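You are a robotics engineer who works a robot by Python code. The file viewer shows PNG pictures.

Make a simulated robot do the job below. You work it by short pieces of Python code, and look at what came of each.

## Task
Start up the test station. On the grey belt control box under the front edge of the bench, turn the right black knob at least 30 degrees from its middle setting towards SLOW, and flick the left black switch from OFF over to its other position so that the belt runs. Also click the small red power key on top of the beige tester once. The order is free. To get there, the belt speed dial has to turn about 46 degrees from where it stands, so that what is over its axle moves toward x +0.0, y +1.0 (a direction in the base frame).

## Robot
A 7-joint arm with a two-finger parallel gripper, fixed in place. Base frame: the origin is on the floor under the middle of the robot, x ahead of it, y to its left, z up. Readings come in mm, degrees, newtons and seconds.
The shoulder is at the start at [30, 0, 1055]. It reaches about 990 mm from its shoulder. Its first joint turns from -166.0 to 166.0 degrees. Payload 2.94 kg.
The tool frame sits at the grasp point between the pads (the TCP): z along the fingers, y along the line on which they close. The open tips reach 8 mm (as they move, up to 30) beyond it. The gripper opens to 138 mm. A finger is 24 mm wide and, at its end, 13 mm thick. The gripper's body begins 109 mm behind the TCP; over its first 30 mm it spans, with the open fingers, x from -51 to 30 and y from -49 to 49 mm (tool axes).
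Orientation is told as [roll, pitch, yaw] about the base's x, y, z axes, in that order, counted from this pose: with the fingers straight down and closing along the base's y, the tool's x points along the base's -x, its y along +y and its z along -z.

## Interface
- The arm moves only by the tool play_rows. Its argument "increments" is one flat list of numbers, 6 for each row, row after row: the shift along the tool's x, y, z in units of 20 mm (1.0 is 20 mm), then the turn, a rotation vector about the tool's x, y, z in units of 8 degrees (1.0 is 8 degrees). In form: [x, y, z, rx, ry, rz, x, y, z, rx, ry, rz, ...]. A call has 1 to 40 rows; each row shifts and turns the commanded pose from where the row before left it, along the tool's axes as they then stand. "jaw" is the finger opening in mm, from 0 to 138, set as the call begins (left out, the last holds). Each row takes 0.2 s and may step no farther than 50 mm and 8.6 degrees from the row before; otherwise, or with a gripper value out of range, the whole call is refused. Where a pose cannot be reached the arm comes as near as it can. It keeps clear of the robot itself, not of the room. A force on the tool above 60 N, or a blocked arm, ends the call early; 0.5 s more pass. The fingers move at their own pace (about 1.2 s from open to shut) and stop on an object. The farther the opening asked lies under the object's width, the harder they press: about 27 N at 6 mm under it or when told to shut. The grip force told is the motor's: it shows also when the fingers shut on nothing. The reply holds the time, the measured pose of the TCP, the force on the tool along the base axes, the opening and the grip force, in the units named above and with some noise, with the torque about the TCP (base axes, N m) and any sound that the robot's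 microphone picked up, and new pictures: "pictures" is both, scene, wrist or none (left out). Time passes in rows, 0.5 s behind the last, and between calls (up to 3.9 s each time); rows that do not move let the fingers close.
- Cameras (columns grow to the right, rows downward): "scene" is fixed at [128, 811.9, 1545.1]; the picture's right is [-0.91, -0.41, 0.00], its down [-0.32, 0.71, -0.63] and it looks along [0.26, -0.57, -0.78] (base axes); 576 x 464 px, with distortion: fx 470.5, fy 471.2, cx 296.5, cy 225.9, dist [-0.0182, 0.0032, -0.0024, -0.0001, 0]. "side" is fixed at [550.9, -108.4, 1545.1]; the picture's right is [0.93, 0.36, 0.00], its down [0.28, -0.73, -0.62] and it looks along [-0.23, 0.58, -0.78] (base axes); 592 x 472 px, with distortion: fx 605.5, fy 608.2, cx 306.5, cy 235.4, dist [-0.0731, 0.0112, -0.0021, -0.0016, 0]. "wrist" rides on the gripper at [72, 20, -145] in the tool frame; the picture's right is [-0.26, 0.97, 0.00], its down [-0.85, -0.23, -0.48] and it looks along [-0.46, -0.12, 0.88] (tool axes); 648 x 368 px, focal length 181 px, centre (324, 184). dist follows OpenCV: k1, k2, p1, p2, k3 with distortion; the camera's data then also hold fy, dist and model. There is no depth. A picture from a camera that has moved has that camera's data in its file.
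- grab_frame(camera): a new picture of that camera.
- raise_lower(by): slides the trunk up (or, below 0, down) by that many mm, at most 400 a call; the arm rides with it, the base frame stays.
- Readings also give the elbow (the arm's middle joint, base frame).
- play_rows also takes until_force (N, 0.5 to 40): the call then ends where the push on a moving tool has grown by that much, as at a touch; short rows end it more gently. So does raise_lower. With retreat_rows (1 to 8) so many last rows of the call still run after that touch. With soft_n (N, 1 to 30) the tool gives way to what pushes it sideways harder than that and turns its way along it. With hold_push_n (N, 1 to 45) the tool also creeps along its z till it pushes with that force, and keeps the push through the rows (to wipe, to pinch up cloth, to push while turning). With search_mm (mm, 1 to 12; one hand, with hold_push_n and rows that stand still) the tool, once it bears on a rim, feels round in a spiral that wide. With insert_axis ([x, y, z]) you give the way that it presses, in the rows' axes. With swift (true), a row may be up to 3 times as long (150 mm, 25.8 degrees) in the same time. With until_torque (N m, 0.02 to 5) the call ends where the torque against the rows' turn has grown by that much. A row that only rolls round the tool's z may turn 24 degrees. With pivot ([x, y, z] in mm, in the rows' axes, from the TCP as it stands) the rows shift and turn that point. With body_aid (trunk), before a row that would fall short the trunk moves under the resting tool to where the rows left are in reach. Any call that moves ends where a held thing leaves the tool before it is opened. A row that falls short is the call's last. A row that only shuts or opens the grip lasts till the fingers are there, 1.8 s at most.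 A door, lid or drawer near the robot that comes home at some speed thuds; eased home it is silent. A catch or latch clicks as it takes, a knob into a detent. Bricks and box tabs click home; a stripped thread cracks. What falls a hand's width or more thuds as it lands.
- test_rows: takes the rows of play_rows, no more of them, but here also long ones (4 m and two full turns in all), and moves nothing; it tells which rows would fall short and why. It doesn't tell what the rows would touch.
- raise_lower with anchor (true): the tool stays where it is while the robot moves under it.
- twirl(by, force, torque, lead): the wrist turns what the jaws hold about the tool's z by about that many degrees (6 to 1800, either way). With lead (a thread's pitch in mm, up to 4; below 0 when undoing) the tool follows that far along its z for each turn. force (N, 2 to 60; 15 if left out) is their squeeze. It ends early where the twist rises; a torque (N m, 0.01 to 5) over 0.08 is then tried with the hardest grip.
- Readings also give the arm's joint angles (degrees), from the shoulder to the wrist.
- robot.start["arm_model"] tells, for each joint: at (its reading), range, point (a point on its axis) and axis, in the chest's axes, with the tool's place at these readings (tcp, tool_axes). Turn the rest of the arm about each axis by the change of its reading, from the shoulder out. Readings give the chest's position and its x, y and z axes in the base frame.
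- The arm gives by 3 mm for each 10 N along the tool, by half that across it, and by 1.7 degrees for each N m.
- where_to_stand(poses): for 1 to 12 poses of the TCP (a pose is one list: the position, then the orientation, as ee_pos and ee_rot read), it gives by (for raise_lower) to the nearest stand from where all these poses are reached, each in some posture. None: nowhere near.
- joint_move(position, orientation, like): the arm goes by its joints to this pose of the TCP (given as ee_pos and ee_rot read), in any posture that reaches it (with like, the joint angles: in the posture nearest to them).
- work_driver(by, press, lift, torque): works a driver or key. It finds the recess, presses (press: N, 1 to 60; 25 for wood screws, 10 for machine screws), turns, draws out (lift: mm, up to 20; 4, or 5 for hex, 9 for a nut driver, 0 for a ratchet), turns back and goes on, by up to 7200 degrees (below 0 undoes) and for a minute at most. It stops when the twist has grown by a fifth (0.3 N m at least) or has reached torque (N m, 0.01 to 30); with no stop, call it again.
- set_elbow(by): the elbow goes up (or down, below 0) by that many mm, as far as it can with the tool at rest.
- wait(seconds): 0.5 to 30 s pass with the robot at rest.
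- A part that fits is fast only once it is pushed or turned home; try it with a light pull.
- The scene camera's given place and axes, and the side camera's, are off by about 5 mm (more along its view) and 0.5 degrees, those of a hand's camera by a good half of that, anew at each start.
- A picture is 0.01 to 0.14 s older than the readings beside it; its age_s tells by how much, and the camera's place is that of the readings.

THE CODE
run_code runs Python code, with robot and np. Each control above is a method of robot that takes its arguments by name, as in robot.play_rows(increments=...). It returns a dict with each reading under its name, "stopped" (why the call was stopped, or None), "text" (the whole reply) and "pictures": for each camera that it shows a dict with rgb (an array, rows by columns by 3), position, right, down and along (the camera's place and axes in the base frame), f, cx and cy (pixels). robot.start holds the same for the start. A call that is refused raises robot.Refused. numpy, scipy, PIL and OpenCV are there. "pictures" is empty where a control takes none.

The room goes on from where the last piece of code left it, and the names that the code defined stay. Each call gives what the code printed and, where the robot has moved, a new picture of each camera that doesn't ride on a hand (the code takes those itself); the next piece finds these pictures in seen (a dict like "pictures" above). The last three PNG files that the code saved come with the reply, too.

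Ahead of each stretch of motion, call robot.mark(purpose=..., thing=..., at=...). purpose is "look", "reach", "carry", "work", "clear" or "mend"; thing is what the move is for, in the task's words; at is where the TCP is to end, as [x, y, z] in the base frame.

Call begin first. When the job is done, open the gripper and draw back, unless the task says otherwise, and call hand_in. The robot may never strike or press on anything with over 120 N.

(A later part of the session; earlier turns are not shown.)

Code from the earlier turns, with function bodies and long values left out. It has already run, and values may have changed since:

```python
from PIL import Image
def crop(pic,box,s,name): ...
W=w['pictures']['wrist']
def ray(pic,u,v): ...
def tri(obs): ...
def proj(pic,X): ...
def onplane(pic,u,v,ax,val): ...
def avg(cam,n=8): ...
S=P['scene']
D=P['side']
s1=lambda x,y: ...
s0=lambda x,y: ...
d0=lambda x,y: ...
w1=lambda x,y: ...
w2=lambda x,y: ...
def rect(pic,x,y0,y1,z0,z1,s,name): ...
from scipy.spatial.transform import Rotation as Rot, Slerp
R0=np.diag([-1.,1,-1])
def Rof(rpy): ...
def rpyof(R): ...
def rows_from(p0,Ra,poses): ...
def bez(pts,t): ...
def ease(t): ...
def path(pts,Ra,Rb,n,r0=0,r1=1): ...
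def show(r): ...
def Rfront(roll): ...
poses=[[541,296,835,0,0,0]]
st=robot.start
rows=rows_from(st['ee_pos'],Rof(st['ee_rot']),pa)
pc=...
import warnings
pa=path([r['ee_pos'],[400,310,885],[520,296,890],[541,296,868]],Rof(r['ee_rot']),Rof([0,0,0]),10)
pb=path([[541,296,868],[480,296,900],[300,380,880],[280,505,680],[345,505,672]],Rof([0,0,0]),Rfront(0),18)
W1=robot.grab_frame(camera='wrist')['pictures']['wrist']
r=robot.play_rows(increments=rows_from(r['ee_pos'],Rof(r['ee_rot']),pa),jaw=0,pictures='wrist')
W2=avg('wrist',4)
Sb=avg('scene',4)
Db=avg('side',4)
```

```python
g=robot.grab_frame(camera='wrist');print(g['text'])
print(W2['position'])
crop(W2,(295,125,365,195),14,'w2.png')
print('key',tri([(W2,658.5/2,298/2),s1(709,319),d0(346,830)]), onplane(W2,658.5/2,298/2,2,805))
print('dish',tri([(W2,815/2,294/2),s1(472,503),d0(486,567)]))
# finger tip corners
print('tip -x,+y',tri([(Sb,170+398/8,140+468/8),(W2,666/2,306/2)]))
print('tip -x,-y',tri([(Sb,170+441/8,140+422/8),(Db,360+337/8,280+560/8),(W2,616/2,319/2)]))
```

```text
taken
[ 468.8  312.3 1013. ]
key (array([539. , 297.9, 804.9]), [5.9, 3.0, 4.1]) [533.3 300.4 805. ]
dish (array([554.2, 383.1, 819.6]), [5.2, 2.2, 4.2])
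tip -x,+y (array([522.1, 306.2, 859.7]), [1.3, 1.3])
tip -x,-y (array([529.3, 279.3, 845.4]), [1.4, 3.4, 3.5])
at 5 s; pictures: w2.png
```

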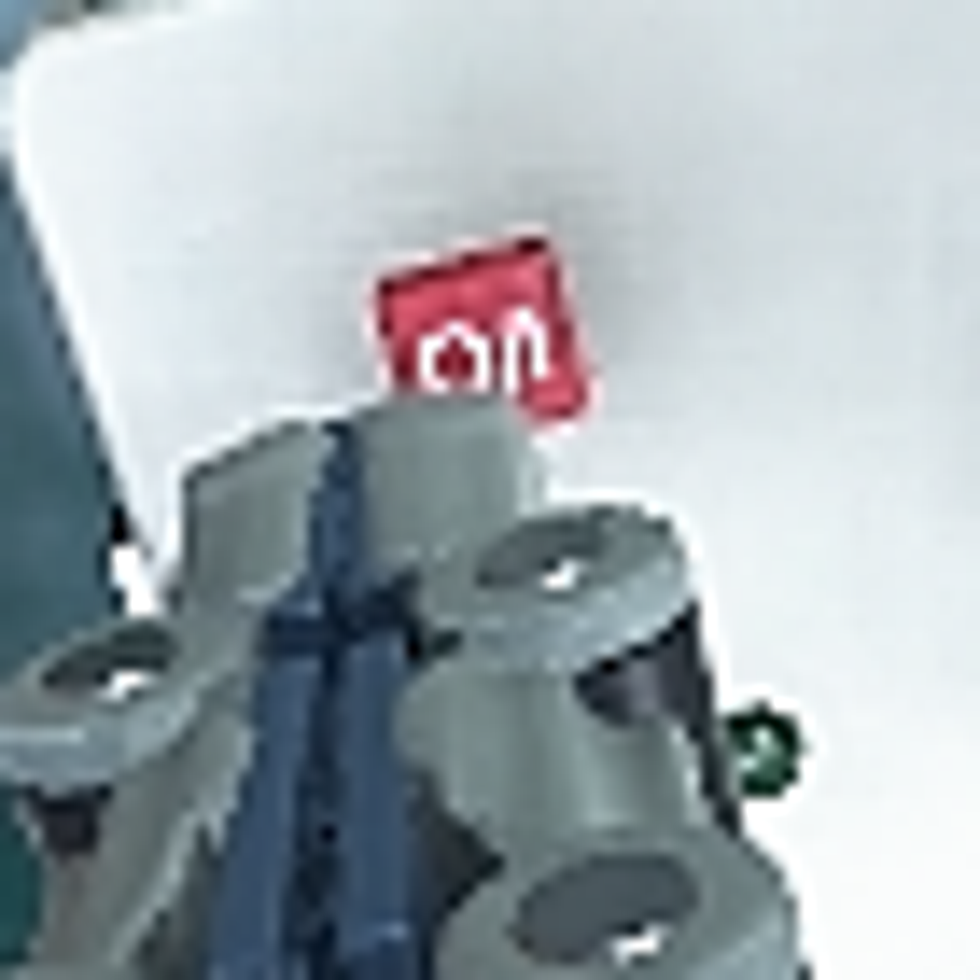

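```python
Wg=g['pictures']['wrist'];print(Wg['position'],Wg['along'],g.keys())
tcp=np.array(r['ee_pos']);Rn=Rof(r['ee_rot'])
for L in (20,25,30):
    pts=[tcp+Rn@np.array([sx*12,sy*13,L]) for sx,sy in [(1,-1),(1,0),(1,1),(-1,1),(-1,-1)]]
    print(L,'wrist',((proj(W2,pts)-[295,125])*14).round().tolist())
    print(L,'scene',((proj(Sb,pts)-[170,140])*8).round().tolist())
    print(L,'side',((proj(Db,pts)-[360,280])*8).round().tolist())
for z in (800,805,810):
    print(z,onplane(W2,329.6,150.1,2,z),onplane(Sb,170+388/8,140+560/8,2,z),onplane(Db,360+393/8,280+612/8,2,z))
```

```text
[ 468.8  312.3 1013. ] [ 0.458  -0.1279 -0.8797] dict_keys(['stopped', 'text', 'taken', 'pictures'])
20 wrist [[184.0, 538.0], [363.0, 491.0], [546.0, 444.0], [624.0, 746.0], [282.0, 829.0]]
20 scene [[440.0, 421.0], [414.0, 456.0], [388.0, 491.0], [305.0, 462.0], [358.0, 393.0]]
20 side [[314.0, 550.0], [336.0, 483.0], [357.0, 417.0], [499.0, 463.0], [458.0, 598.0]]
25 wrist [[189.0, 511.0], [364.0, 466.0], [542.0, 420.0], [619.0, 716.0], [285.0, 798.0]]
25 scene [[443.0, 435.0], [417.0, 469.0], [391.0, 505.0], [308.0, 475.0], [361.0, 406.0]]
25 side [[310.0, 565.0], [332.0, 498.0], [353.0, 433.0], [494.0, 478.0], [453.0, 612.0]]
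30 wrist [[194.0, 486.0], [365.0, 442.0], [539.0, 396.0], [615.0, 688.0], [288.0, 768.0]]
30 scene [[445.0, 448.0], [419.0, 483.0], [393.0, 518.0], [311.0, 489.0], [363.0, 419.0]]
30 side [[306.0, 579.0], [328.0, 513.0], [349.0, 448.0], [489.0, 493.0], [449.0, 627.0]]
800 [536.3 300.2 800. ] [543.9 291.5 800. ] [543.1 299.4 800. ]
805 [534.7 300.4 805. ] [541.1 295.  805. ] [543.1 296.6 805. ]
810 [533.1 300.7 810. ] [538.3 298.5 810. ] [543.2 293.9 810. ]
at 5 s; pictures: none, as the robot has not moved
```

```python
robot.mark(purpose='work',thing='small red power key on the tester',at=[538,299,828])
Rd=Rof([0,0,0])
ps=[([539.5,296,860],Rd),([538.3,298.5,852],Rd),([538,299,845],Rd)]+[([538,299,z],Rd) for z in np.arange(842.5,814,-2.5)]
rows=rows_from(r['ee_pos'],Rof(r['ee_rot']),ps)
rows+=[0,0,-0.5,0,0,0, 0,0,-0.8,0,0,0, 0,0,-0.6,0,0,0]
r=robot.play_rows(increments=rows,until_force=9,retreat_rows=3,pictures='wrist');show(r)
W3=avg('wrist',4);crop(W3,(270,90,450,200),6,'w0.png')
Sb=avg('scene',4);Db=avg('side',4)
crop(Sb,(170,170,270,280),8,'s1.png');crop(Db,(360,280,470,390),8,'d0.png')
```

```text
time_s: 10.0
ee_pos: [536.4, 307.6, 865.3]
ee_rot: [0.8, -0.1, 0.2]
force: [-0.2, 0.4, 0.4]
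torque: [-0.02, -0.03, -0.01]
grip_width: 0.0
finger_force: 21.5
joint angles: [-38.7, 36.4, -14.7, 58.2, 9.3, 85.8, 26.0]
elbow: [221.7, 141.2, 1124.6]
joints allow a turn about the tool's z of: [160.0, -210.0]
a touch in row 14; it went on from row 16
trunk travel left (down, up): [-77.0, 377.0]
chest position: [-0.4, 0.4, 857.1]
chest axes: [[1.0, 0.0, 0.0], [0.0, 1.0, 0.0], [0.0, 0.0, 1.0]]
heard: click, click
at 10 s; pictures: scene, side, w0.png, s1.png, d0.png
```

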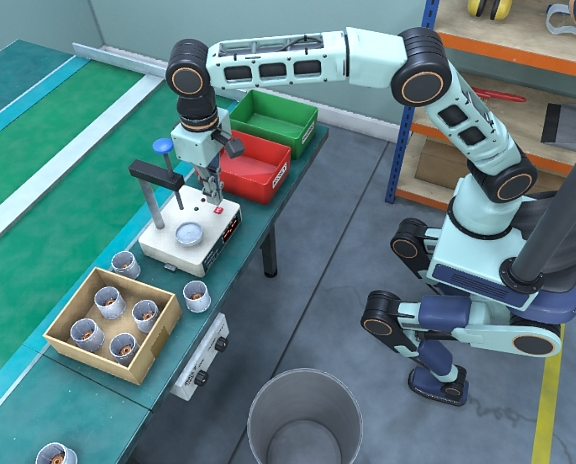

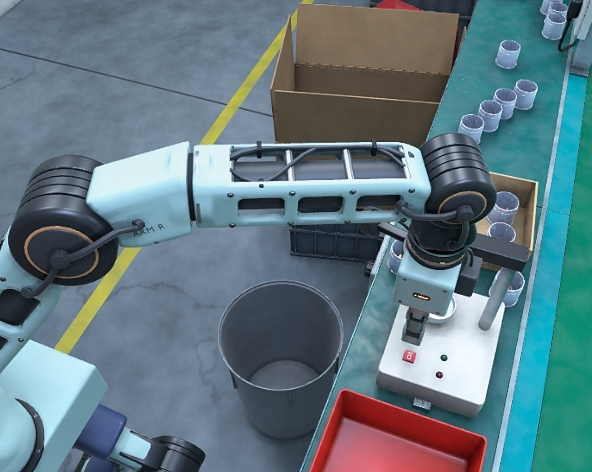

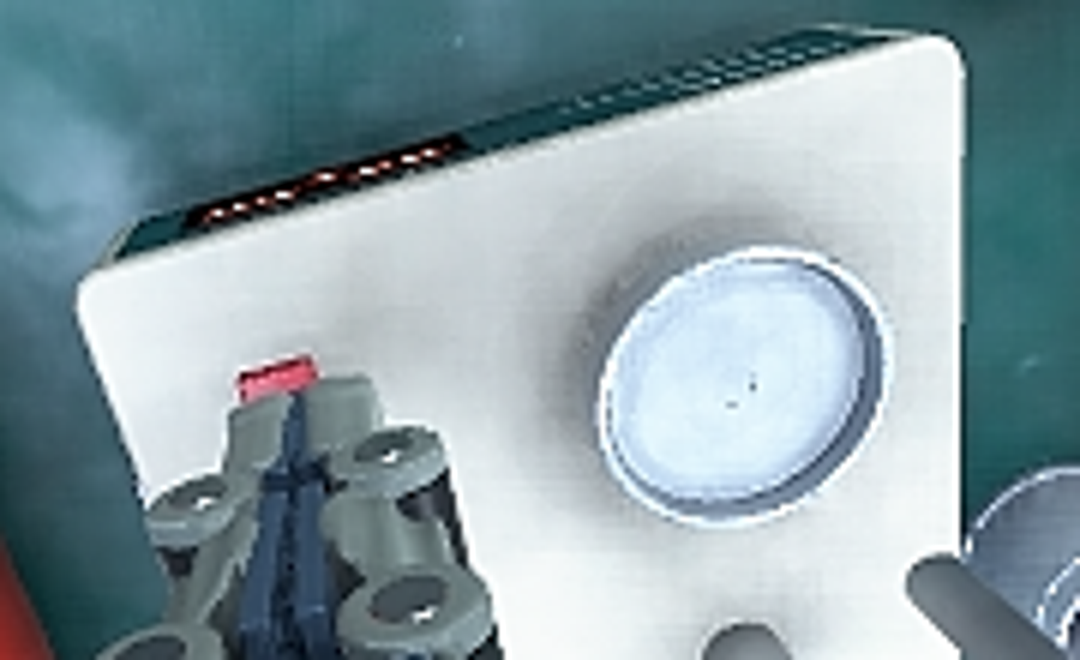

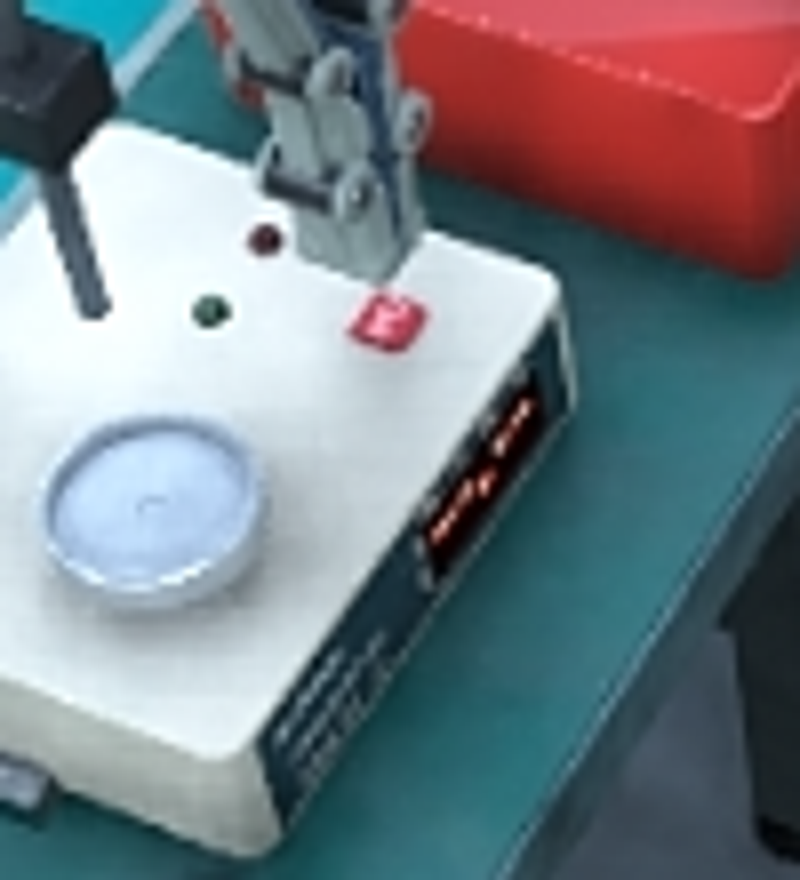

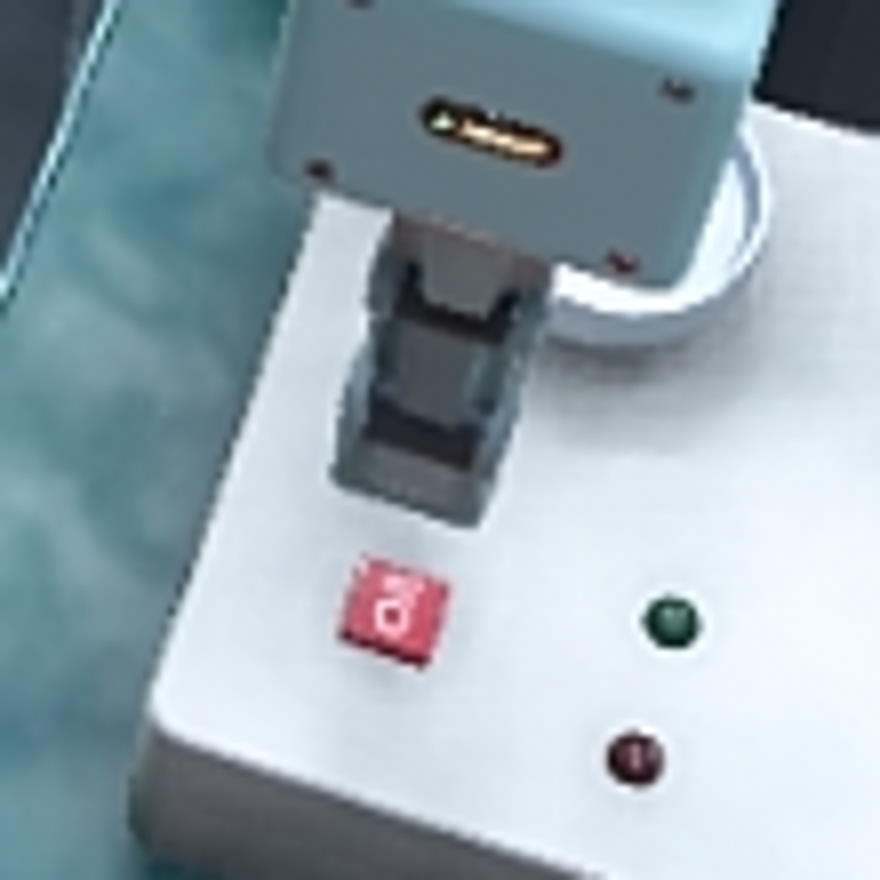

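```python
am=robot.start['arm_model']
at=np.array(am['at']);AX=np.array(am['axis']);PT=np.array(am['point']);rng=np.array(am['range'])
TA=np.array(am['tool_axes']).T
def fk(q,chest):
    R=np.eye(3);t=np.zeros(3);pts=[]
    for i in range(7):
        pts.append(R@PT[i]+t+chest)
        Q=Rot.from_rotvec(AX[i]/np.linalg.norm(AX[i])*np.radians(q[i]-at[i])).as_matrix()
        t=t+R@(PT[i]-Q@PT[i]);R=R@Q
    return R@np.array(am['tcp'])+t+chest,R@TA,pts
def ik(q,p,R,chest):
    q=np.array(q,float)
    def err(q):
        a,B,_=fk(q,chest);return np.r_[(p-a),300*Rot.from_matrix(R@B.T).as_rotvec()]
    for it in range(30):
        e=err(q)
        if np.linalg.norm(e)<0.05:break
        J=np.array([(e-err(q+0.01*np.eye(7)[i]))/0.01 for i in range(7)]).T
        q+=J.T@np.linalg.solve(J@J.T+1e-3*np.eye(6),e)
    return q
chest=np.array(r['chest position'])
print(fk(r['joint angles'],chest)[0],r['ee_pos'])
pb=path([r['ee_pos'],[440,295,900],[330,380,870],[320,505,700],[360,505,672]],Rof(r['ee_rot']),Rfront(0),18,r0=0.15)
pc=[([405,505,672],Rfront(0)),([405,505,672],Rfront(-46)),([370,505,672],Rfront(-46)),([370,581,672],Rfront(-46)),([405,581,672],Rfront(-46)),([405,581,672],Rfront(0)),([405,581,672],Rfront(45)),([345,581,672],Rfront(45))]
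q=r['joint angles']
for p,R in pb+pc:
    q=ik(q,np.array(p,float),R,chest);print(np.round(p),q.round(),fk(q,chest)[2][3].round(),fk(q,chest)[2][5].round())
print(robot.test_rows(increments=rows_from(r['ee_pos'],Rof(r['ee_rot']),pb+pc))['text'])
```

```text
[536.53692204 307.44526951 866.66293389] [536.4, 307.6, 865.3]
[524. 307. 869.] [-40.  34. -15.  62.   9.  85.  26.] [ 212.  140. 1136.] [ 523.  303. 1141.]
[508. 307. 873.] [-41.  31. -15.  65.   8.  84.  27.] [ 198.  136. 1147.] [ 507.  303. 1145.]
[489. 310. 876.] [-43.  29. -15.  69.   8.  82.  29.] [ 183.  132. 1157.] [ 488.  306. 1148.]
[468. 316. 876.] [-47.  24. -15.  76.   6.  78.  32.] [ 159.  124. 1171.] [ 455.  312. 1148.]
[446. 325. 873.] [-53.  19. -16.  85.   0.  69.  38.] [ 126.  111. 1188.] [ 404.  322. 1142.]
[424. 338. 867.] [-59.  14. -16.  93.  -7.  62.  47.] [  99.  100. 1198.] [ 351.  335. 1129.]
[405. 354. 856.] [-66.  12. -16. 100. -17.  55.  59.] [  81.   93. 1203.] [ 300.  351. 1108.]
[387. 371. 843.] [-73.  11. -16. 106. -28.  50.  73.] [  68.   96. 1204.] [ 252.  368. 1079.]
[373. 389. 826.] [-80.  13. -17. 110. -41.  47.  90.] [  59.  110. 1201.] [ 209.  386. 1043.]
[361. 407. 808.] [-86.  17. -18. 112. -53.  47. 105.] [  49.  135. 1192.] [ 171.  405. 1003.]
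[352. 425. 789.] [-92.  23. -20. 113. -62.  49. 119.] [  35.  169. 1177.] [139. 424. 958.]
[346. 443. 769.] [-96.  30. -21. 112. -69.  51. 131.] [  19.  206. 1154.] [114. 441. 911.]
[342. 459. 749.] [-99.  37. -22. 110. -73.  55. 139.] [   2.  242. 1125.] [ 95. 458. 863.]
[341. 473. 730.] [-102.   45.  -23.  107.  -76.   58.  146.] [ -13.  274. 1090.] [ 83. 472. 816.]
[342. 486. 712.] [-103.   52.  -24.  103.  -77.   61.  150.] [ -24.  300. 1053.] [ 77. 485. 772.]
[346. 496. 695.] [-103.   59.  -24.   99.  -77.   64.  153.] [ -31.  319. 1017.] [ 76. 495. 732.]
[352. 502. 682.] [-103.   64.  -25.   95.  -78.   67.  155.] [-33. 333. 984.] [ 80. 502. 698.]
[360. 505. 672.] [-103.   69.  -26.   92.  -78.   69.  156.] [-32. 342. 959.] [ 88. 505. 672.]
[405 505 672] [-99.  70. -28.  91. -81.  65. 157.] [ -9. 347. 952.] [133. 505. 672.]
[405 505 672] [-97.  69. -26.  91. -83.  67. 111.] [ -0. 347. 956.] [133. 505. 672.]
[370 505 672] [-100.   68.  -24.   92.  -81.   70.  111.] [-19. 343. 961.] [ 98. 505. 672.]
[370 581 672] [-97.  75. -23.  72. -77.  72.  98.] [  0. 355. 923.] [ 98. 581. 672.]
[405 581 672] [-94.  75. -24.  71. -78.  70.  97.] [ 19. 357. 918.] [133. 581. 672.]
[405 581 672] [-95.  76. -26.  71. -76.  68. 143.] [ 12. 357. 915.] [133. 581. 672.]
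[405 581 672] [-97.  77. -29.  71. -74.  67. 188.] [  4. 357. 911.] [133. 581. 672.]
[345 581 672] [-102.   75.  -27.   73.  -71.   71.  188.] [-29. 352. 919.] [ 73. 581. 672.]
would fall short: row 26 (row 26: joint 6, 7 at its end (1 is at the shoulder); short by 18.0 mm and 0.0 degrees; another posture of the arm reaches the last pose; with body_aid the robot looks for a place from which the rows are in reach)
at 10 s; pictures: scene, side
```

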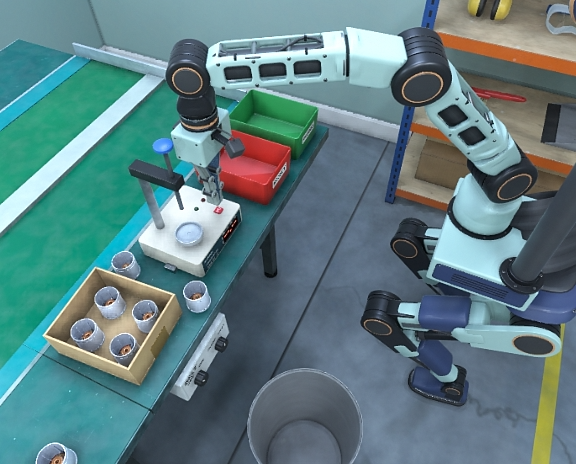

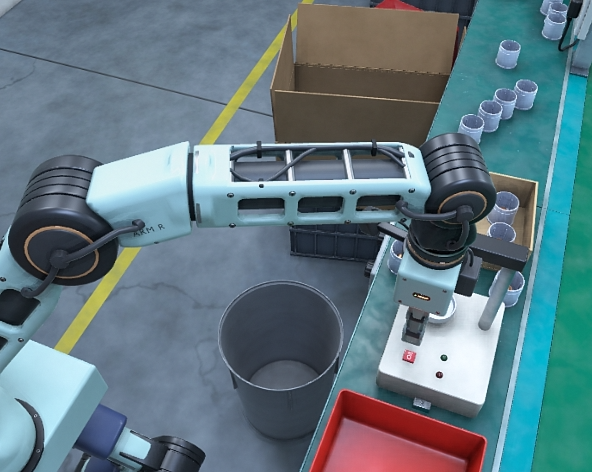

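```python
pb=path([r['ee_pos'],[440,285,900],[330,380,870],[320,505,700],[360,506,672]],Rof(r['ee_rot']),Rfront(-60),20,r0=0.12)
pc=[([405,505,672],Rfront(-60)),([405,505,672],Rfront(-106)),([375,505,672],Rfront(-106)),([375,581,672],Rfront(-106)),([405,581,672],Rfront(-106)),([405,581,672],Rfront(-60)),([405,581,672],Rfront(-10)),([345,581,672],Rfront(-10))]
t=robot.test_rows(increments=rows_from(r['ee_pos'],Rof(r['ee_rot']),pb+pc))['text'];print(t)
rows=rows_from(r['ee_pos'],Rof(r['ee_rot']),pb)
A=np.array(rows).reshape(-1,6);print(np.linalg.norm(A[:,:3],axis=1).max()*20,np.linalg.norm(A[:,3:],axis=1).max()*8)
if 'every row' in t:
    robot.mark(purpose='reach',thing='right black knob (belt speed)',at=[360,506,672])
    r=robot.play_rows(increments=rows,jaw=52,pictures='wrist');show(r)
    W4=avg('wrist',6);crop(W4,(0,0,648,368),2,'w0.png')
    print(Rof(r['ee_rot']).round(3))
```

```text
every row is in reach
25.70693487032514 7.41918266057294
time_s: 14.6
ee_pos: [359.1, 506.0, 674.1]
ee_rot: [-89.9, -30.0, 90.2]
force: [0.8, 0.0, -0.3]
torque: [0.0, -0.01, -0.01]
grip_width: 52.0
finger_force: 0.1
joint angles: [-101.2, 67.7, -23.6, 92.6, -80.0, 70.4, 96.5]
elbow: [-22.3, 341.5, 964.4]
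joints allow a turn about the tool's z of: [70.0, -270.0]
trunk travel left (down, up): [-77.0, 377.0]
chest position: [-0.4, 0.4, 857.4]
chest axes: [[1.0, 0.0, 0.0], [0.0, 1.0, -0.0001], [0.0, 0.0001, 1.0]]
[[ 0.003 -0.003  1.   ]
 [-0.866  0.5    0.004]
 [-0.5   -0.866 -0.002]]
at 15 s; pictures: scene, side, w0.png
```

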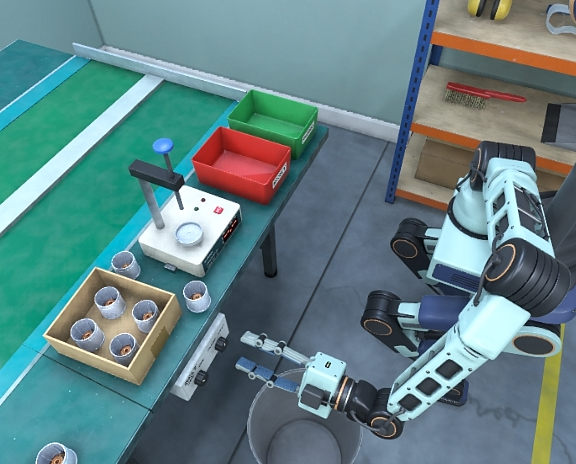

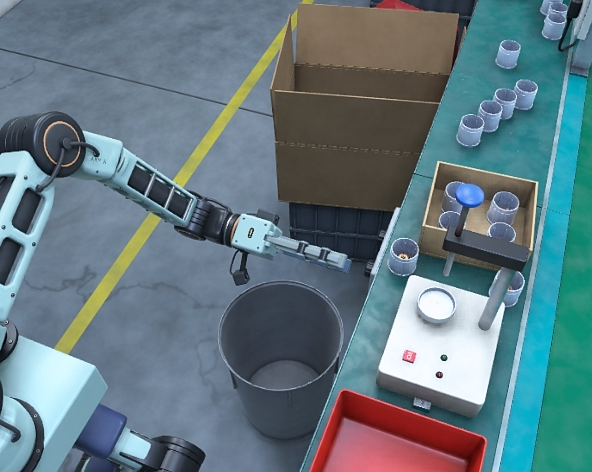

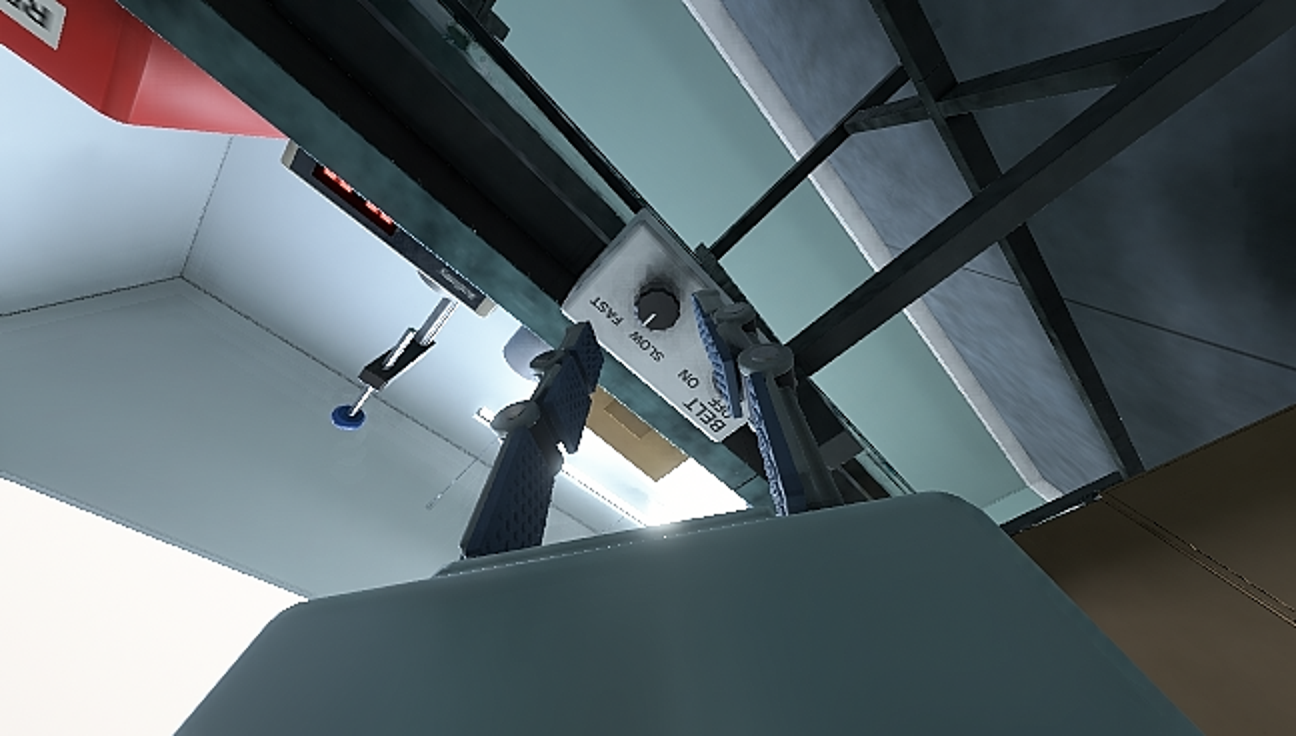

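```python
crop(W4,(275,95,385,230),8,'w1.png')
crop(W1,(360,150,425,200),16,'w2.png')
Sc=avg('scene',6);crop(Sc,(165,305,285,410),9,'s1.png')
print(W4['position'])
```

```text
[214.7 451.6 619.4]
at 15 s; pictures: w1.png, w2.png, s1.png
```

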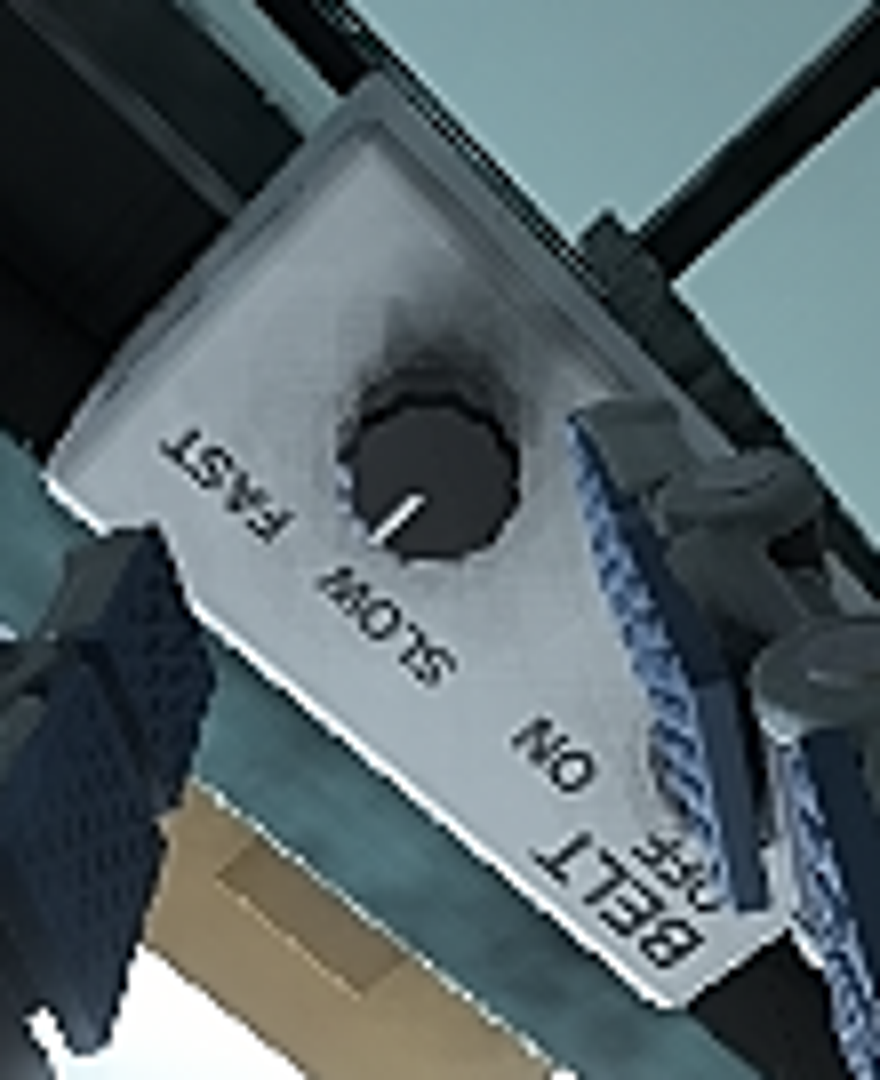

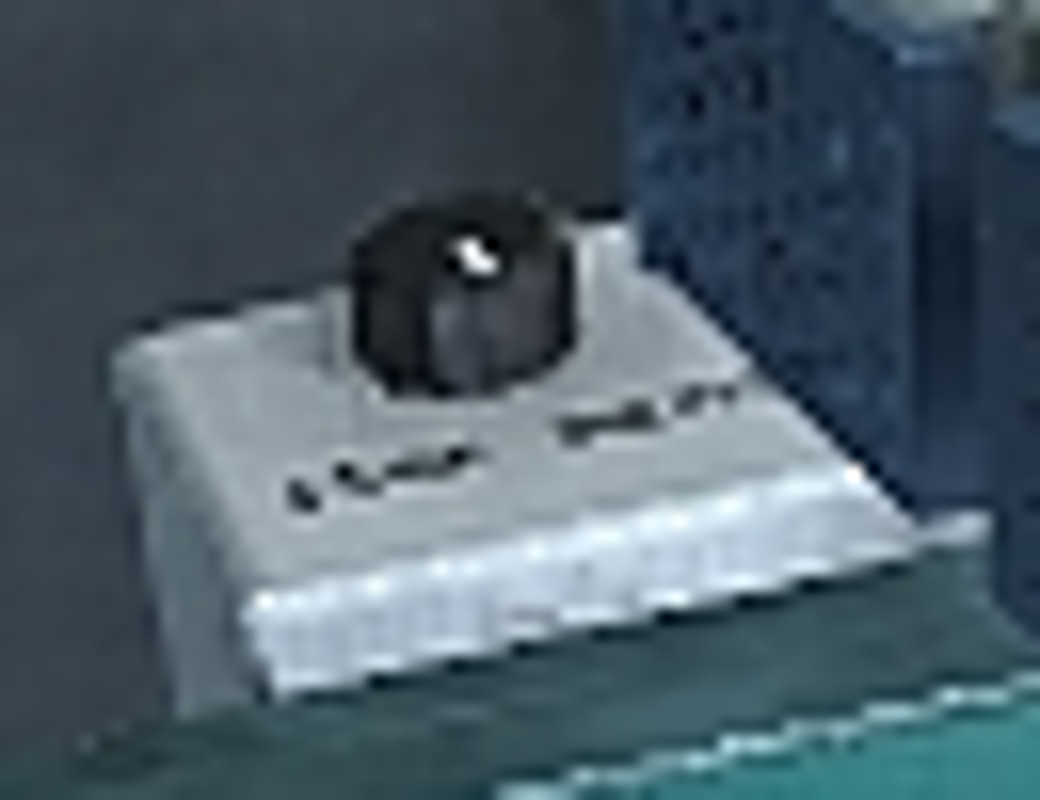

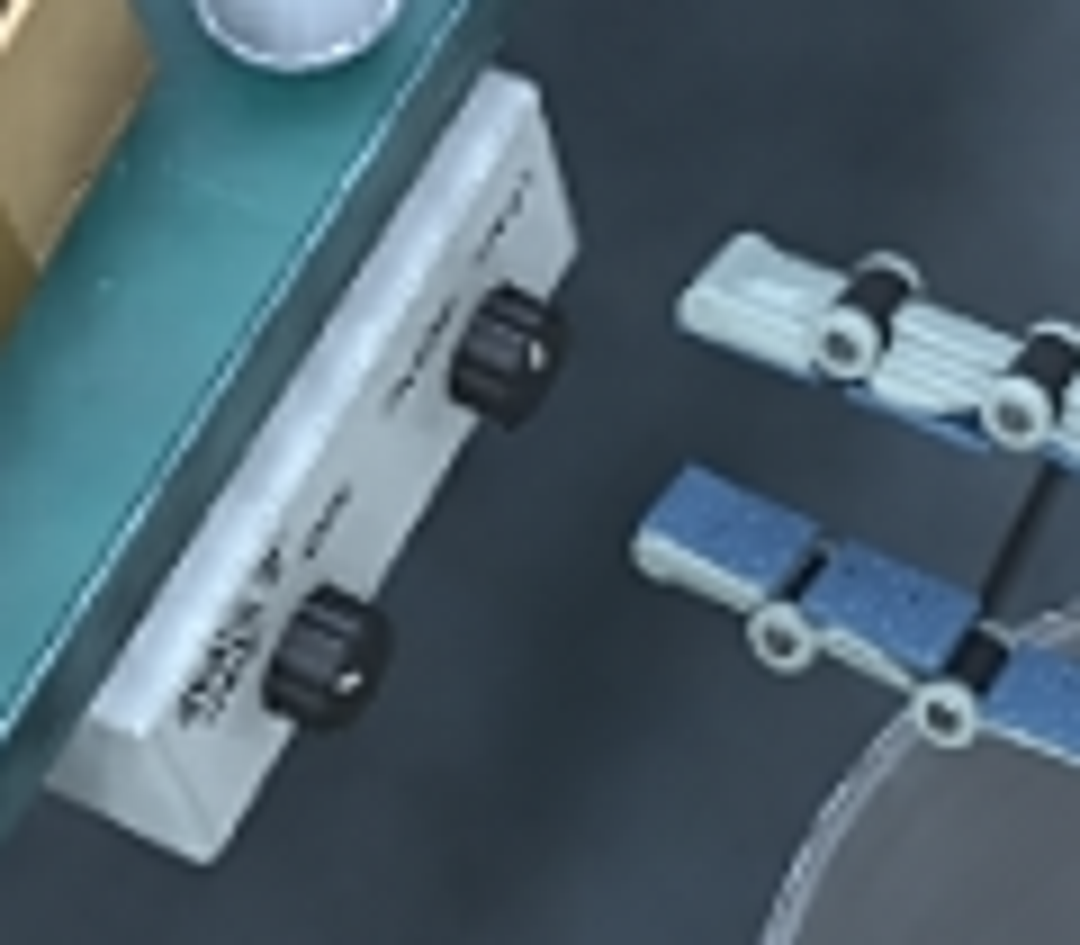

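```python
a4=lambda x,y:(W4,275+x/8,95+y/8)
a1=lambda x,y:(W1,360+x/16,150+y/16)
sc=lambda x,y:(Sc,165+x/9,305+y/9)
print('pointer mid',tri([a4(397,520),a1(474,255),sc(536,353)]),tri([a4(397,520),a1(474,255)]),tri([a4(397,520),sc(536,353)]))
print('SLOW',tri([a4(388,627),a1(650,413),sc(422,352)]),tri([a4(388,627),a1(650,413)]),tri([a4(388,627),sc(422,352)]))
print('FAST',tri([a4(225,485),a1(388,478),sc(505,217)]),tri([a4(225,485),a1(388,478)]),tri([a4(225,485),sc(505,217)]))
print('ON',tri([a4(553,757),sc(326,522)]))
print('corner',tri([a4(48,478),a1(245,603),sc(538,90)]))
print('corner+y',tri([a4(675,1008),sc(140,738)]))
for x in (414,417,420): print(x,onplane(*a4(436,482),0,x))
tcp=np.array(r['ee_pos']);Rn=Rof(r['ee_rot'])
for L in (20,25,30):
    pts=[tcp+Rn@np.array([sx*12,sy*26,L]) for sx,sy in [(1,-1),(1,1),(-1,1),(-1,-1)]]
    print(L,'wrist',((proj(W4,pts)-[275,95])*8).round().tolist())
    print(L,'scene',((proj(Sc,pts)-[165,305])*9).round().tolist())
print('tip lower',tri([a4(568,418),sc(690,463)]), Rn.T@(tri([a4(568,418),sc(690,463)])[0]-tcp))
rect(W4,417,475,540,640,705,12,'r0.png');
```

```text
pointer mid (array([420.1, 509. , 676. ]), [2.3, 6.4, 5.4]) (array([417.7, 510.7, 674.1]), [3.8, 3.8]) (array([423.6, 506.5, 675.6]), [2.0, 2.0])
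SLOW (array([436.9, 524.8, 694.6]), [1.4, 4.5, 4.5]) (array([435. , 526.2, 693.1]), [2.3, 2.3]) (array([439.5, 523.3, 694.7]), [2.1, 2.1])
FAST (array([436.8, 490.3, 695.4]), [2.6, 6.0, 4.3]) (array([435.1, 491.8, 693.8]), [3.9, 3.9]) (array([439.6, 487.5, 695. ]), [1.2, 1.2])
ON (array([439.2, 563. , 691.8]), [1.3, 1.3])
corner (array([438.2, 468.4, 714.7]), [1.7, 5.3, 4.6])
corner+y (array([440.7, 623.5, 714.1]), [1.5, 1.5])
414 [414.  505.7 664.3]
417 [417.  506.5 665. ]
420 [420.  507.4 665.7]
20 wrist [[162.0, 596.0], [575.0, 490.0], [614.0, 664.0], [224.0, 758.0]]
20 scene [[758.0, 319.0], [719.0, 507.0], [669.0, 568.0], [707.0, 377.0]]
25 wrist [[168.0, 580.0], [570.0, 476.0], [609.0, 647.0], [228.0, 739.0]]
25 scene [[737.0, 310.0], [699.0, 498.0], [649.0, 558.0], [687.0, 368.0]]
30 wrist [[173.0, 565.0], [566.0, 463.0], [604.0, 631.0], [231.0, 721.0]]
30 scene [[717.0, 301.0], [680.0, 489.0], [629.0, 549.0], [666.0, 359.0]]
tip lower (array([390.2, 503.2, 642.3]), [1.9, 1.9]) [18.41887143 26.03103469 31.13551683]
at 15 s; pictures: r0.png
```

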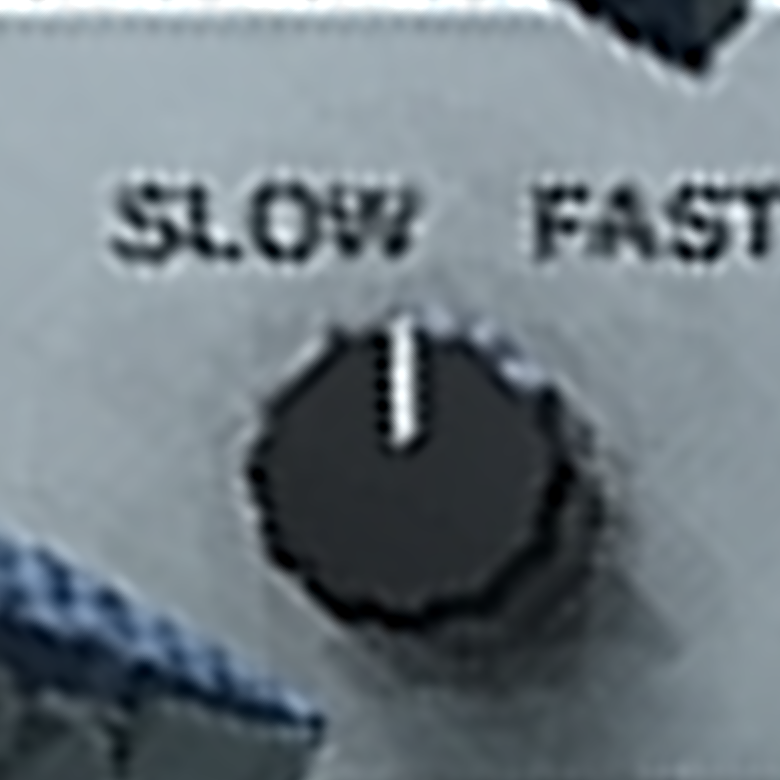

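```python
def cropg(pic,box,s,name,gam=0.7):
    a=(255*(pic['rgb']/255.)**gam).astype(np.uint8)
    im=Image.fromarray(a).crop(box);im=im.resize((im.width*s,im.height*s),Image.BICUBIC);im.save(name)
cropg(W4,(240,135,410,225),8,'w1.png')
cropg(W2,(275,140,365,220),12,'w2.png',1)
Wa=W; im=Image.new('RGB',(1200,640))
im.paste(Image.fromarray(W['rgb']).crop((160,180,260,270)).resize((600,540),Image.BICUBIC),(0,0))
im.paste(Image.fromarray(W['rgb']).crop((400,120,520,220)).resize((600,500),Image.BICUBIC),(600,0));im.save('w0.png')
```

```text
at 15 s; pictures: w1.png, w2.png, w0.png
```

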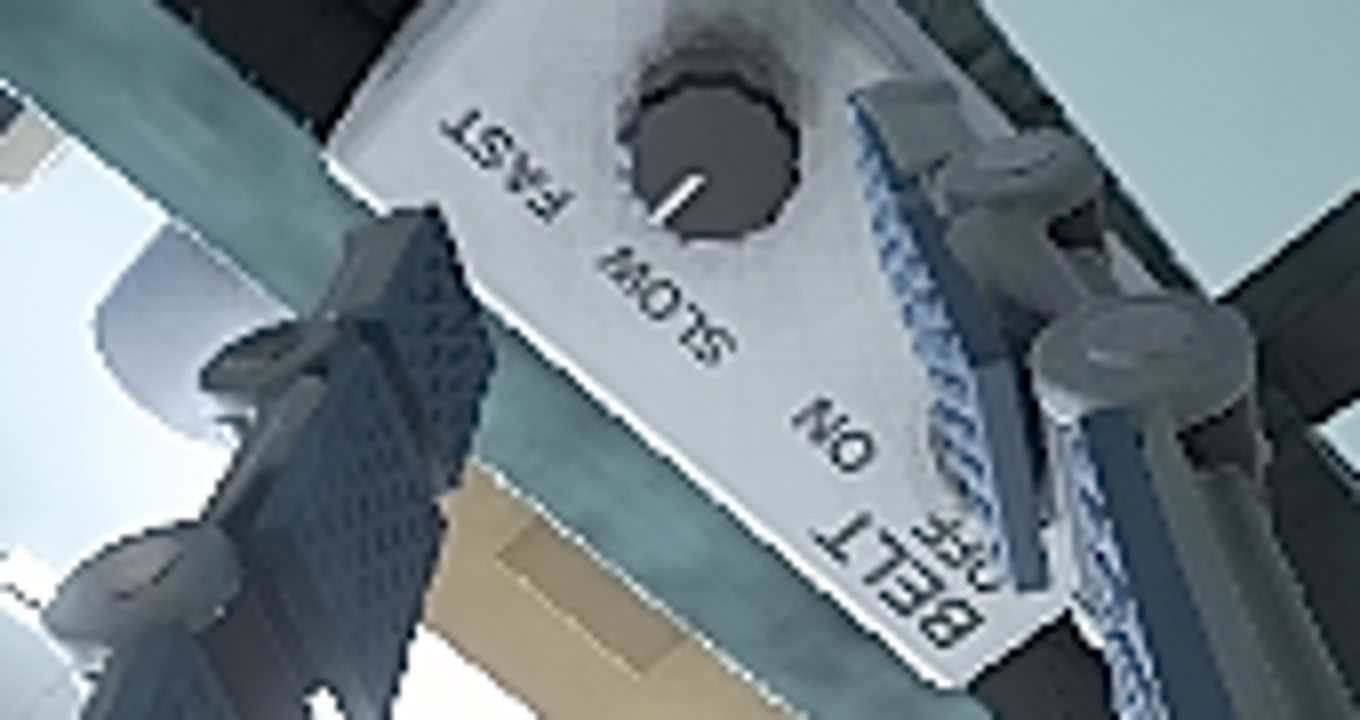

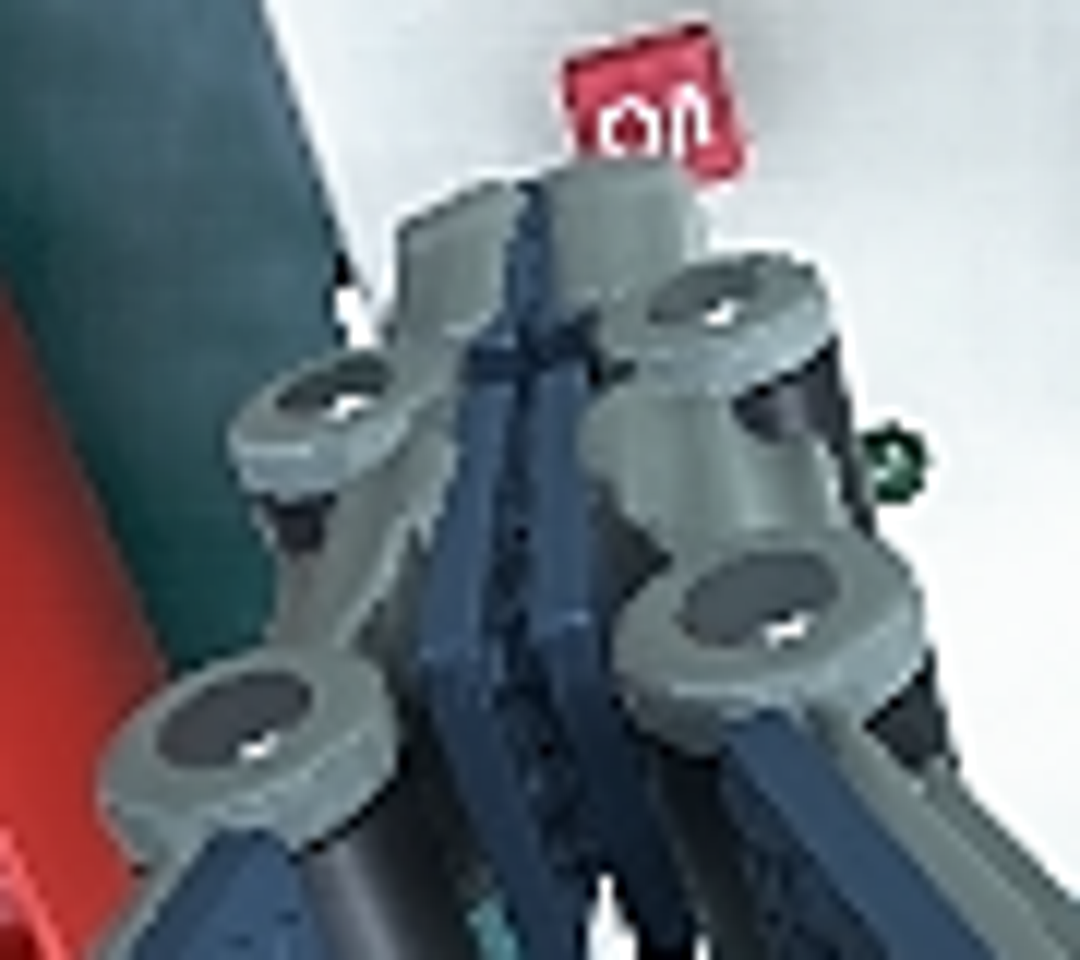

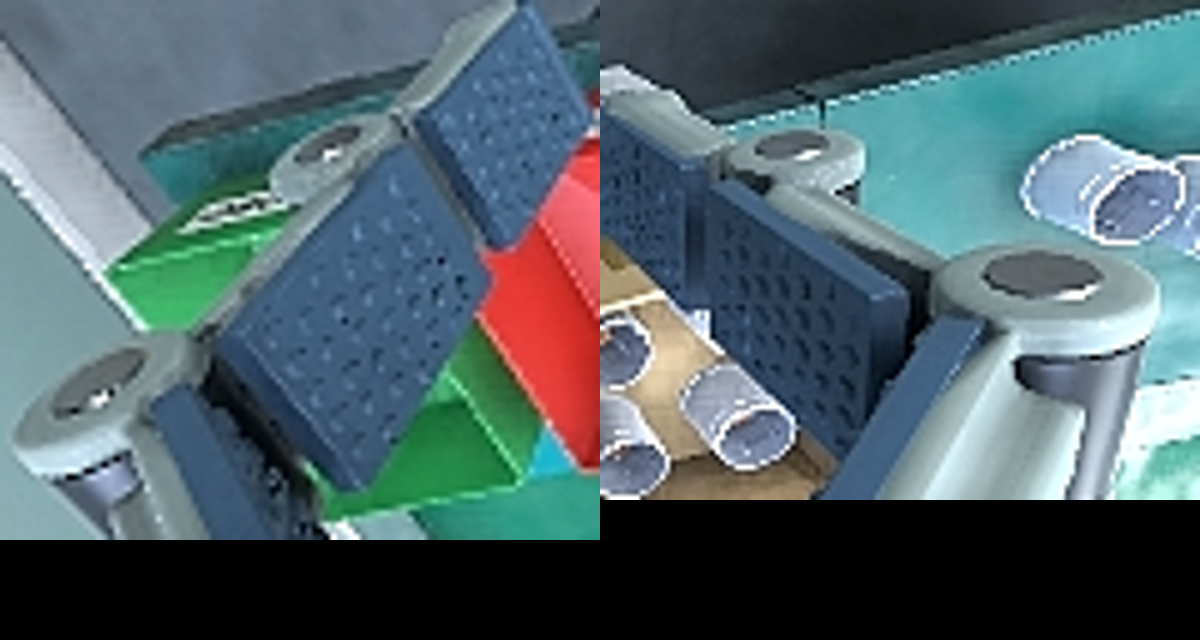

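```python
from scipy.optimize import least_squares
def adj(pic,e):
    B=np.array([pic['right'],pic['down'],pic['along']]).T
    B2=B@Rot.from_rotvec(np.radians(e[3:])).as_matrix()
    p=dict(pic);p['position']=pic['position']+B@e[:3];p['right'],p['down'],p['along']=B2.T;return p
def kind(p): return 2 if p['f']<200 else (0 if p['f']<500 else 1)
b2=lambda x,y:(W2,275+x/12,140+y/12)
b4=lambda x,y:(W4,240+x/8,135+y/8)
sb=lambda x,y:(S,170+x/8,140+y/8)
world={'key':[s1(709,319),d0(346,830),w2(303,495),b2(655,115)],
'green':[s1(531,312),d0(520,839),w2(415,621),b2(890,463)],
'red':[s1(586,240),d0(497,924),w2(311,644)],
'dish':[s1(472,503),d0(486,567),(W2,815/2,294/2)],
'blue':[(S,163,145.5),(D,470,195),(W4,348/2,418/2)],
'ptr':[a4(397,520),a1(474,255),sc(536,353)],
'SLOW':[a4(388,627),a1(650,413),sc(422,352)],
'FAST':[a4(225,485),a1(388,478),sc(505,217)],
'ON':[a4(553,757),sc(326,522),w1(603,266)],
'c1':[a4(48,478),a1(245,603),sc(538,90),w1(222,402)],
'c2':[a4(675,1008),sc(140,738),d0(283,88)],
'ptrL':[sc(348,682),w1(665,160)]}
names=list(world)
T={'c':(np.array([540.7,292.4,867.8]),Rof([-0.2,0.1,0.1]),0),'m':(np.array(r['ee_pos']),Rof(r['ee_rot']),26),'o':(np.array(st['ee_pos']),Rof(st['ee_rot']),69)}
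tool=[('c','d',1,-1,b2(333,385)),('c','d',1,1,b2(717,291)),('c','p',1,-1,b2(235,717)),('c','p',1,1,b2(760,598)),
('c','d',1,1,sb(365,385)),('c','p',1,1,sb(342,262)),('c','d',1,-1,sb(422,305)),('c','p',1,-1,sb(402,187)),('c','t',1,1,b2(535,180)),
('m','d',1,-1,b4(272,348)),('m','d',1,1,b4(1008,163)),('m','p',1,-1,b4(135,568)),('m','p',1,1,b4(1143,340)),
('m','d',-1,-1,sc(843,343)),('m','p',-1,-1,sc(1016,414)),('m','d',-1,1,sc(781,638)),('m','p',-1,1,sc(944,714)),
('m','t',1,-1,b4(437,205)),('m','t',1,1,b4(850,97)),('m','t',-1,-1,b4(497,350)),('m','t',1,1,sc(690,463)),('m','t',-1,1,sc(636,530)),
('o','d',1,-1,(W,160+328/6,180+142/6)),('o','p',1,-1,(W,160+98/6,180+383/6)),('o','d',1,1,(W,400+193/5,120+145/5)),('o','p',1,1,(W,400+443/5,120+273/5)),
('o','t',1,-1,(W,160+525/6,180+2/6)),('o','t',1,1,w1(700,255))]
def res(x):
    E=x[:18].reshape(3,6);g=x[18:28];X=x[28:].reshape(-1,3);o=[]
    for n,Xi in zip(names,X):
        for p,u,v in world[n]: o+=list((proj(adj(p,E[kind(p)]),Xi)[0]-[u,v])/0.5)
    Ls={'c':g[7],'m':g[8],'o':g[9]}
    for s_,k,sx,sy,(p,u,v) in tool:
        t,R,h=T[s_]
        l={'d':[sx*g[0],sy*(g[1]+h),Ls[s_]-g[2]],'p':[sx*g[3],sy*(g[4]+h),Ls[s_]-g[5]],'t':[sx*g[6],sy*h,Ls[s_]]}[k]
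        o+=list((proj(adj(p,E[kind(p)]),t+R@np.array(l))[0]-[u,v])/0.7)
    o+=list(E[0]/[4,4,6,.4,.4,.4])+list(E[1]/[4,4,6,.4,.4,.4])+list(E[2]/[2,2,3,.3,.3,.3])+[(g[9]-8)/1.5,(g[6]-12)/1]
    return np.array(o)
x0=np.r_[np.zeros(18),[16,12,35,16,12,75,12,28,28,8],np.concatenate([tri(world[n])[0] for n in names])]
sol=least_squares(res,x0,loss='soft_l1')
E=sol.x[:18].reshape(3,6);print(E.round(2));print(sol.x[18:28].round(1));print(np.sqrt(np.mean(sol.fun**2)))
for n,Xi in zip(names,sol.x[28:].reshape(-1,3)):print(n,Xi.round(1))
print(sol.fun.round(1))
xp=sol.x[28:].reshape(-1,3)[names.index('ptr')][0]
print('knob centre',onplane(adj(W4,E[2]),275+436/8,95+482/8,0,xp))
```

```text
[[ 1.58  3.44 -3.06 -0.16 -0.17  0.3 ]
 [-1.36  0.22  2.25  0.19  0.01  0.19]
 [ 1.85  5.02  1.2  -0.03 -0.03  0.02]]
[12.2 13.6 36.7 12.6 14.  77.3 11.1 23.3 30.7  5.4]
0.9857447435269856
key [540.2 300.5 803.2]
green [585.5 315.5 801.3]
red [585.3 288.3 801.6]
dish [555.6 385.8 817.8]
blue [ 555.2  385.9 1043.3]
ptr [422.1 513.3 677.4]
SLOW [438.5 529.2 696.6]
FAST [438.5 493.9 697.2]
ON [438.4 569.3 694.1]
c1 [439.6 472.2 716.9]
c2 [439.7 629.8 716.4]
ptrL [422.7 592.  675.2]
[-0.4  0.2  0.2 -0.2  0.1  0.2 -0.6 -0.3 -0.4 -0.3  0.2 -0.1  0.4  0.1
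 -0.4 -0.5 -0.4 -0.1 -0.3  0.1  0.   0.  -0.6 -0.2 -0.4  0.3  0.2 -0.
 -0.3  0.1 -0.   0.1 -0.3  0.1 -0.1  0.2 -0.8  0.8  0.1  1.3 -1.1 -1.
  1.3 -0.4 -0.1  0.6  0.4  0.5 -1.7  0.  -0.3 -0.1 -0.1 -0.1  0.   0.1
  0.   0.  -0.2 -0.  -0.5  0.  -0.2  0.2  0.7 -0.1 -0.5 -0.4  0.4  0.8
  0.3 -0.2  0.1  0.1  0.1  0.2 -1.3  0.5 -0.3 -0.2 -1.1  0.3  0.3 -0.5
  1.7 -0.8  1.5  0.1  1.5  0.3  1.5 -0.2 -0.3 -1.  -0.2  1.  -1.8  1.1
  1.7  0.3 -6.4  0.5 -0.7 -0.1 -0.6  0.2 -0.4 -0.8  0.2 -0.6  0.7  0.6
 -2.9  1.5 -0.2  1.1 -0.2 -0.4  1.  -2.2  1.1 -0.4  0.6 -0.6  2.1 -0.3
  3.6  0.2  2.9 -1.9  0.6 -0.5  0.4  0.9 -0.5 -0.4 -0.4  0.7 -0.3  0.1
  0.4  0.5  0.   0.5  0.9  2.5  0.4 -0.1 -0.1  0.1 -1.7 -0.9]
knob centre [422.1 513.1 668.9]
at 15 s; pictures: none, as the robot has not moved
```

```python
Dc=avg('side',8)
from PIL import ImageDraw
def overlay(pic,e,box,s,name,lines,gam=0.6):
    a=(255*(pic['rgb']/255.)**gam).astype(np.uint8)
    im=Image.fromarray(a).crop(box);im=im.resize((im.width*s,im.height*s),Image.BICUBIC);d=ImageDraw.Draw(im)
    for pts,c in lines:
        uv=(proj(adj(pic,e),pts)-box[:2])*s;d.line([tuple(p) for p in uv],fill=c,width=1)
    im.save(name)
def circ(c,rad): return [[c[0],c[1]+rad*np.cos(a),c[2]+rad*np.sin(a)] for a in np.linspace(0,2*np.pi,40)]
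def pads(t,R,h,L=30): return [([t+R@np.array(l) for l in [(12,s*h,L-35),(12,s*h,L),(-12,s*h,L),(-12,s*h,L-35)]],'yellow') for s in (1,-1)]
KR=np.array([422,513,669.]);KL=np.array([422,589,669.])
ln=[(circ(K+[dx,0,0],13.5),'red') for K in (KR,KL) for dx in (0,16)]+pads(tcp,Rn,26)
overlay(Dc,E[1],(310,220,400,290),12,'d0.png',ln)
overlay(Sc,E[0],(175,320,275,400),11,'s1.png',ln)
overlay(W4,E[2],(275,120,385,210),10,'w1.png',ln)
```

```text
at 15 s; pictures: d0.png, s1.png, w1.png
```

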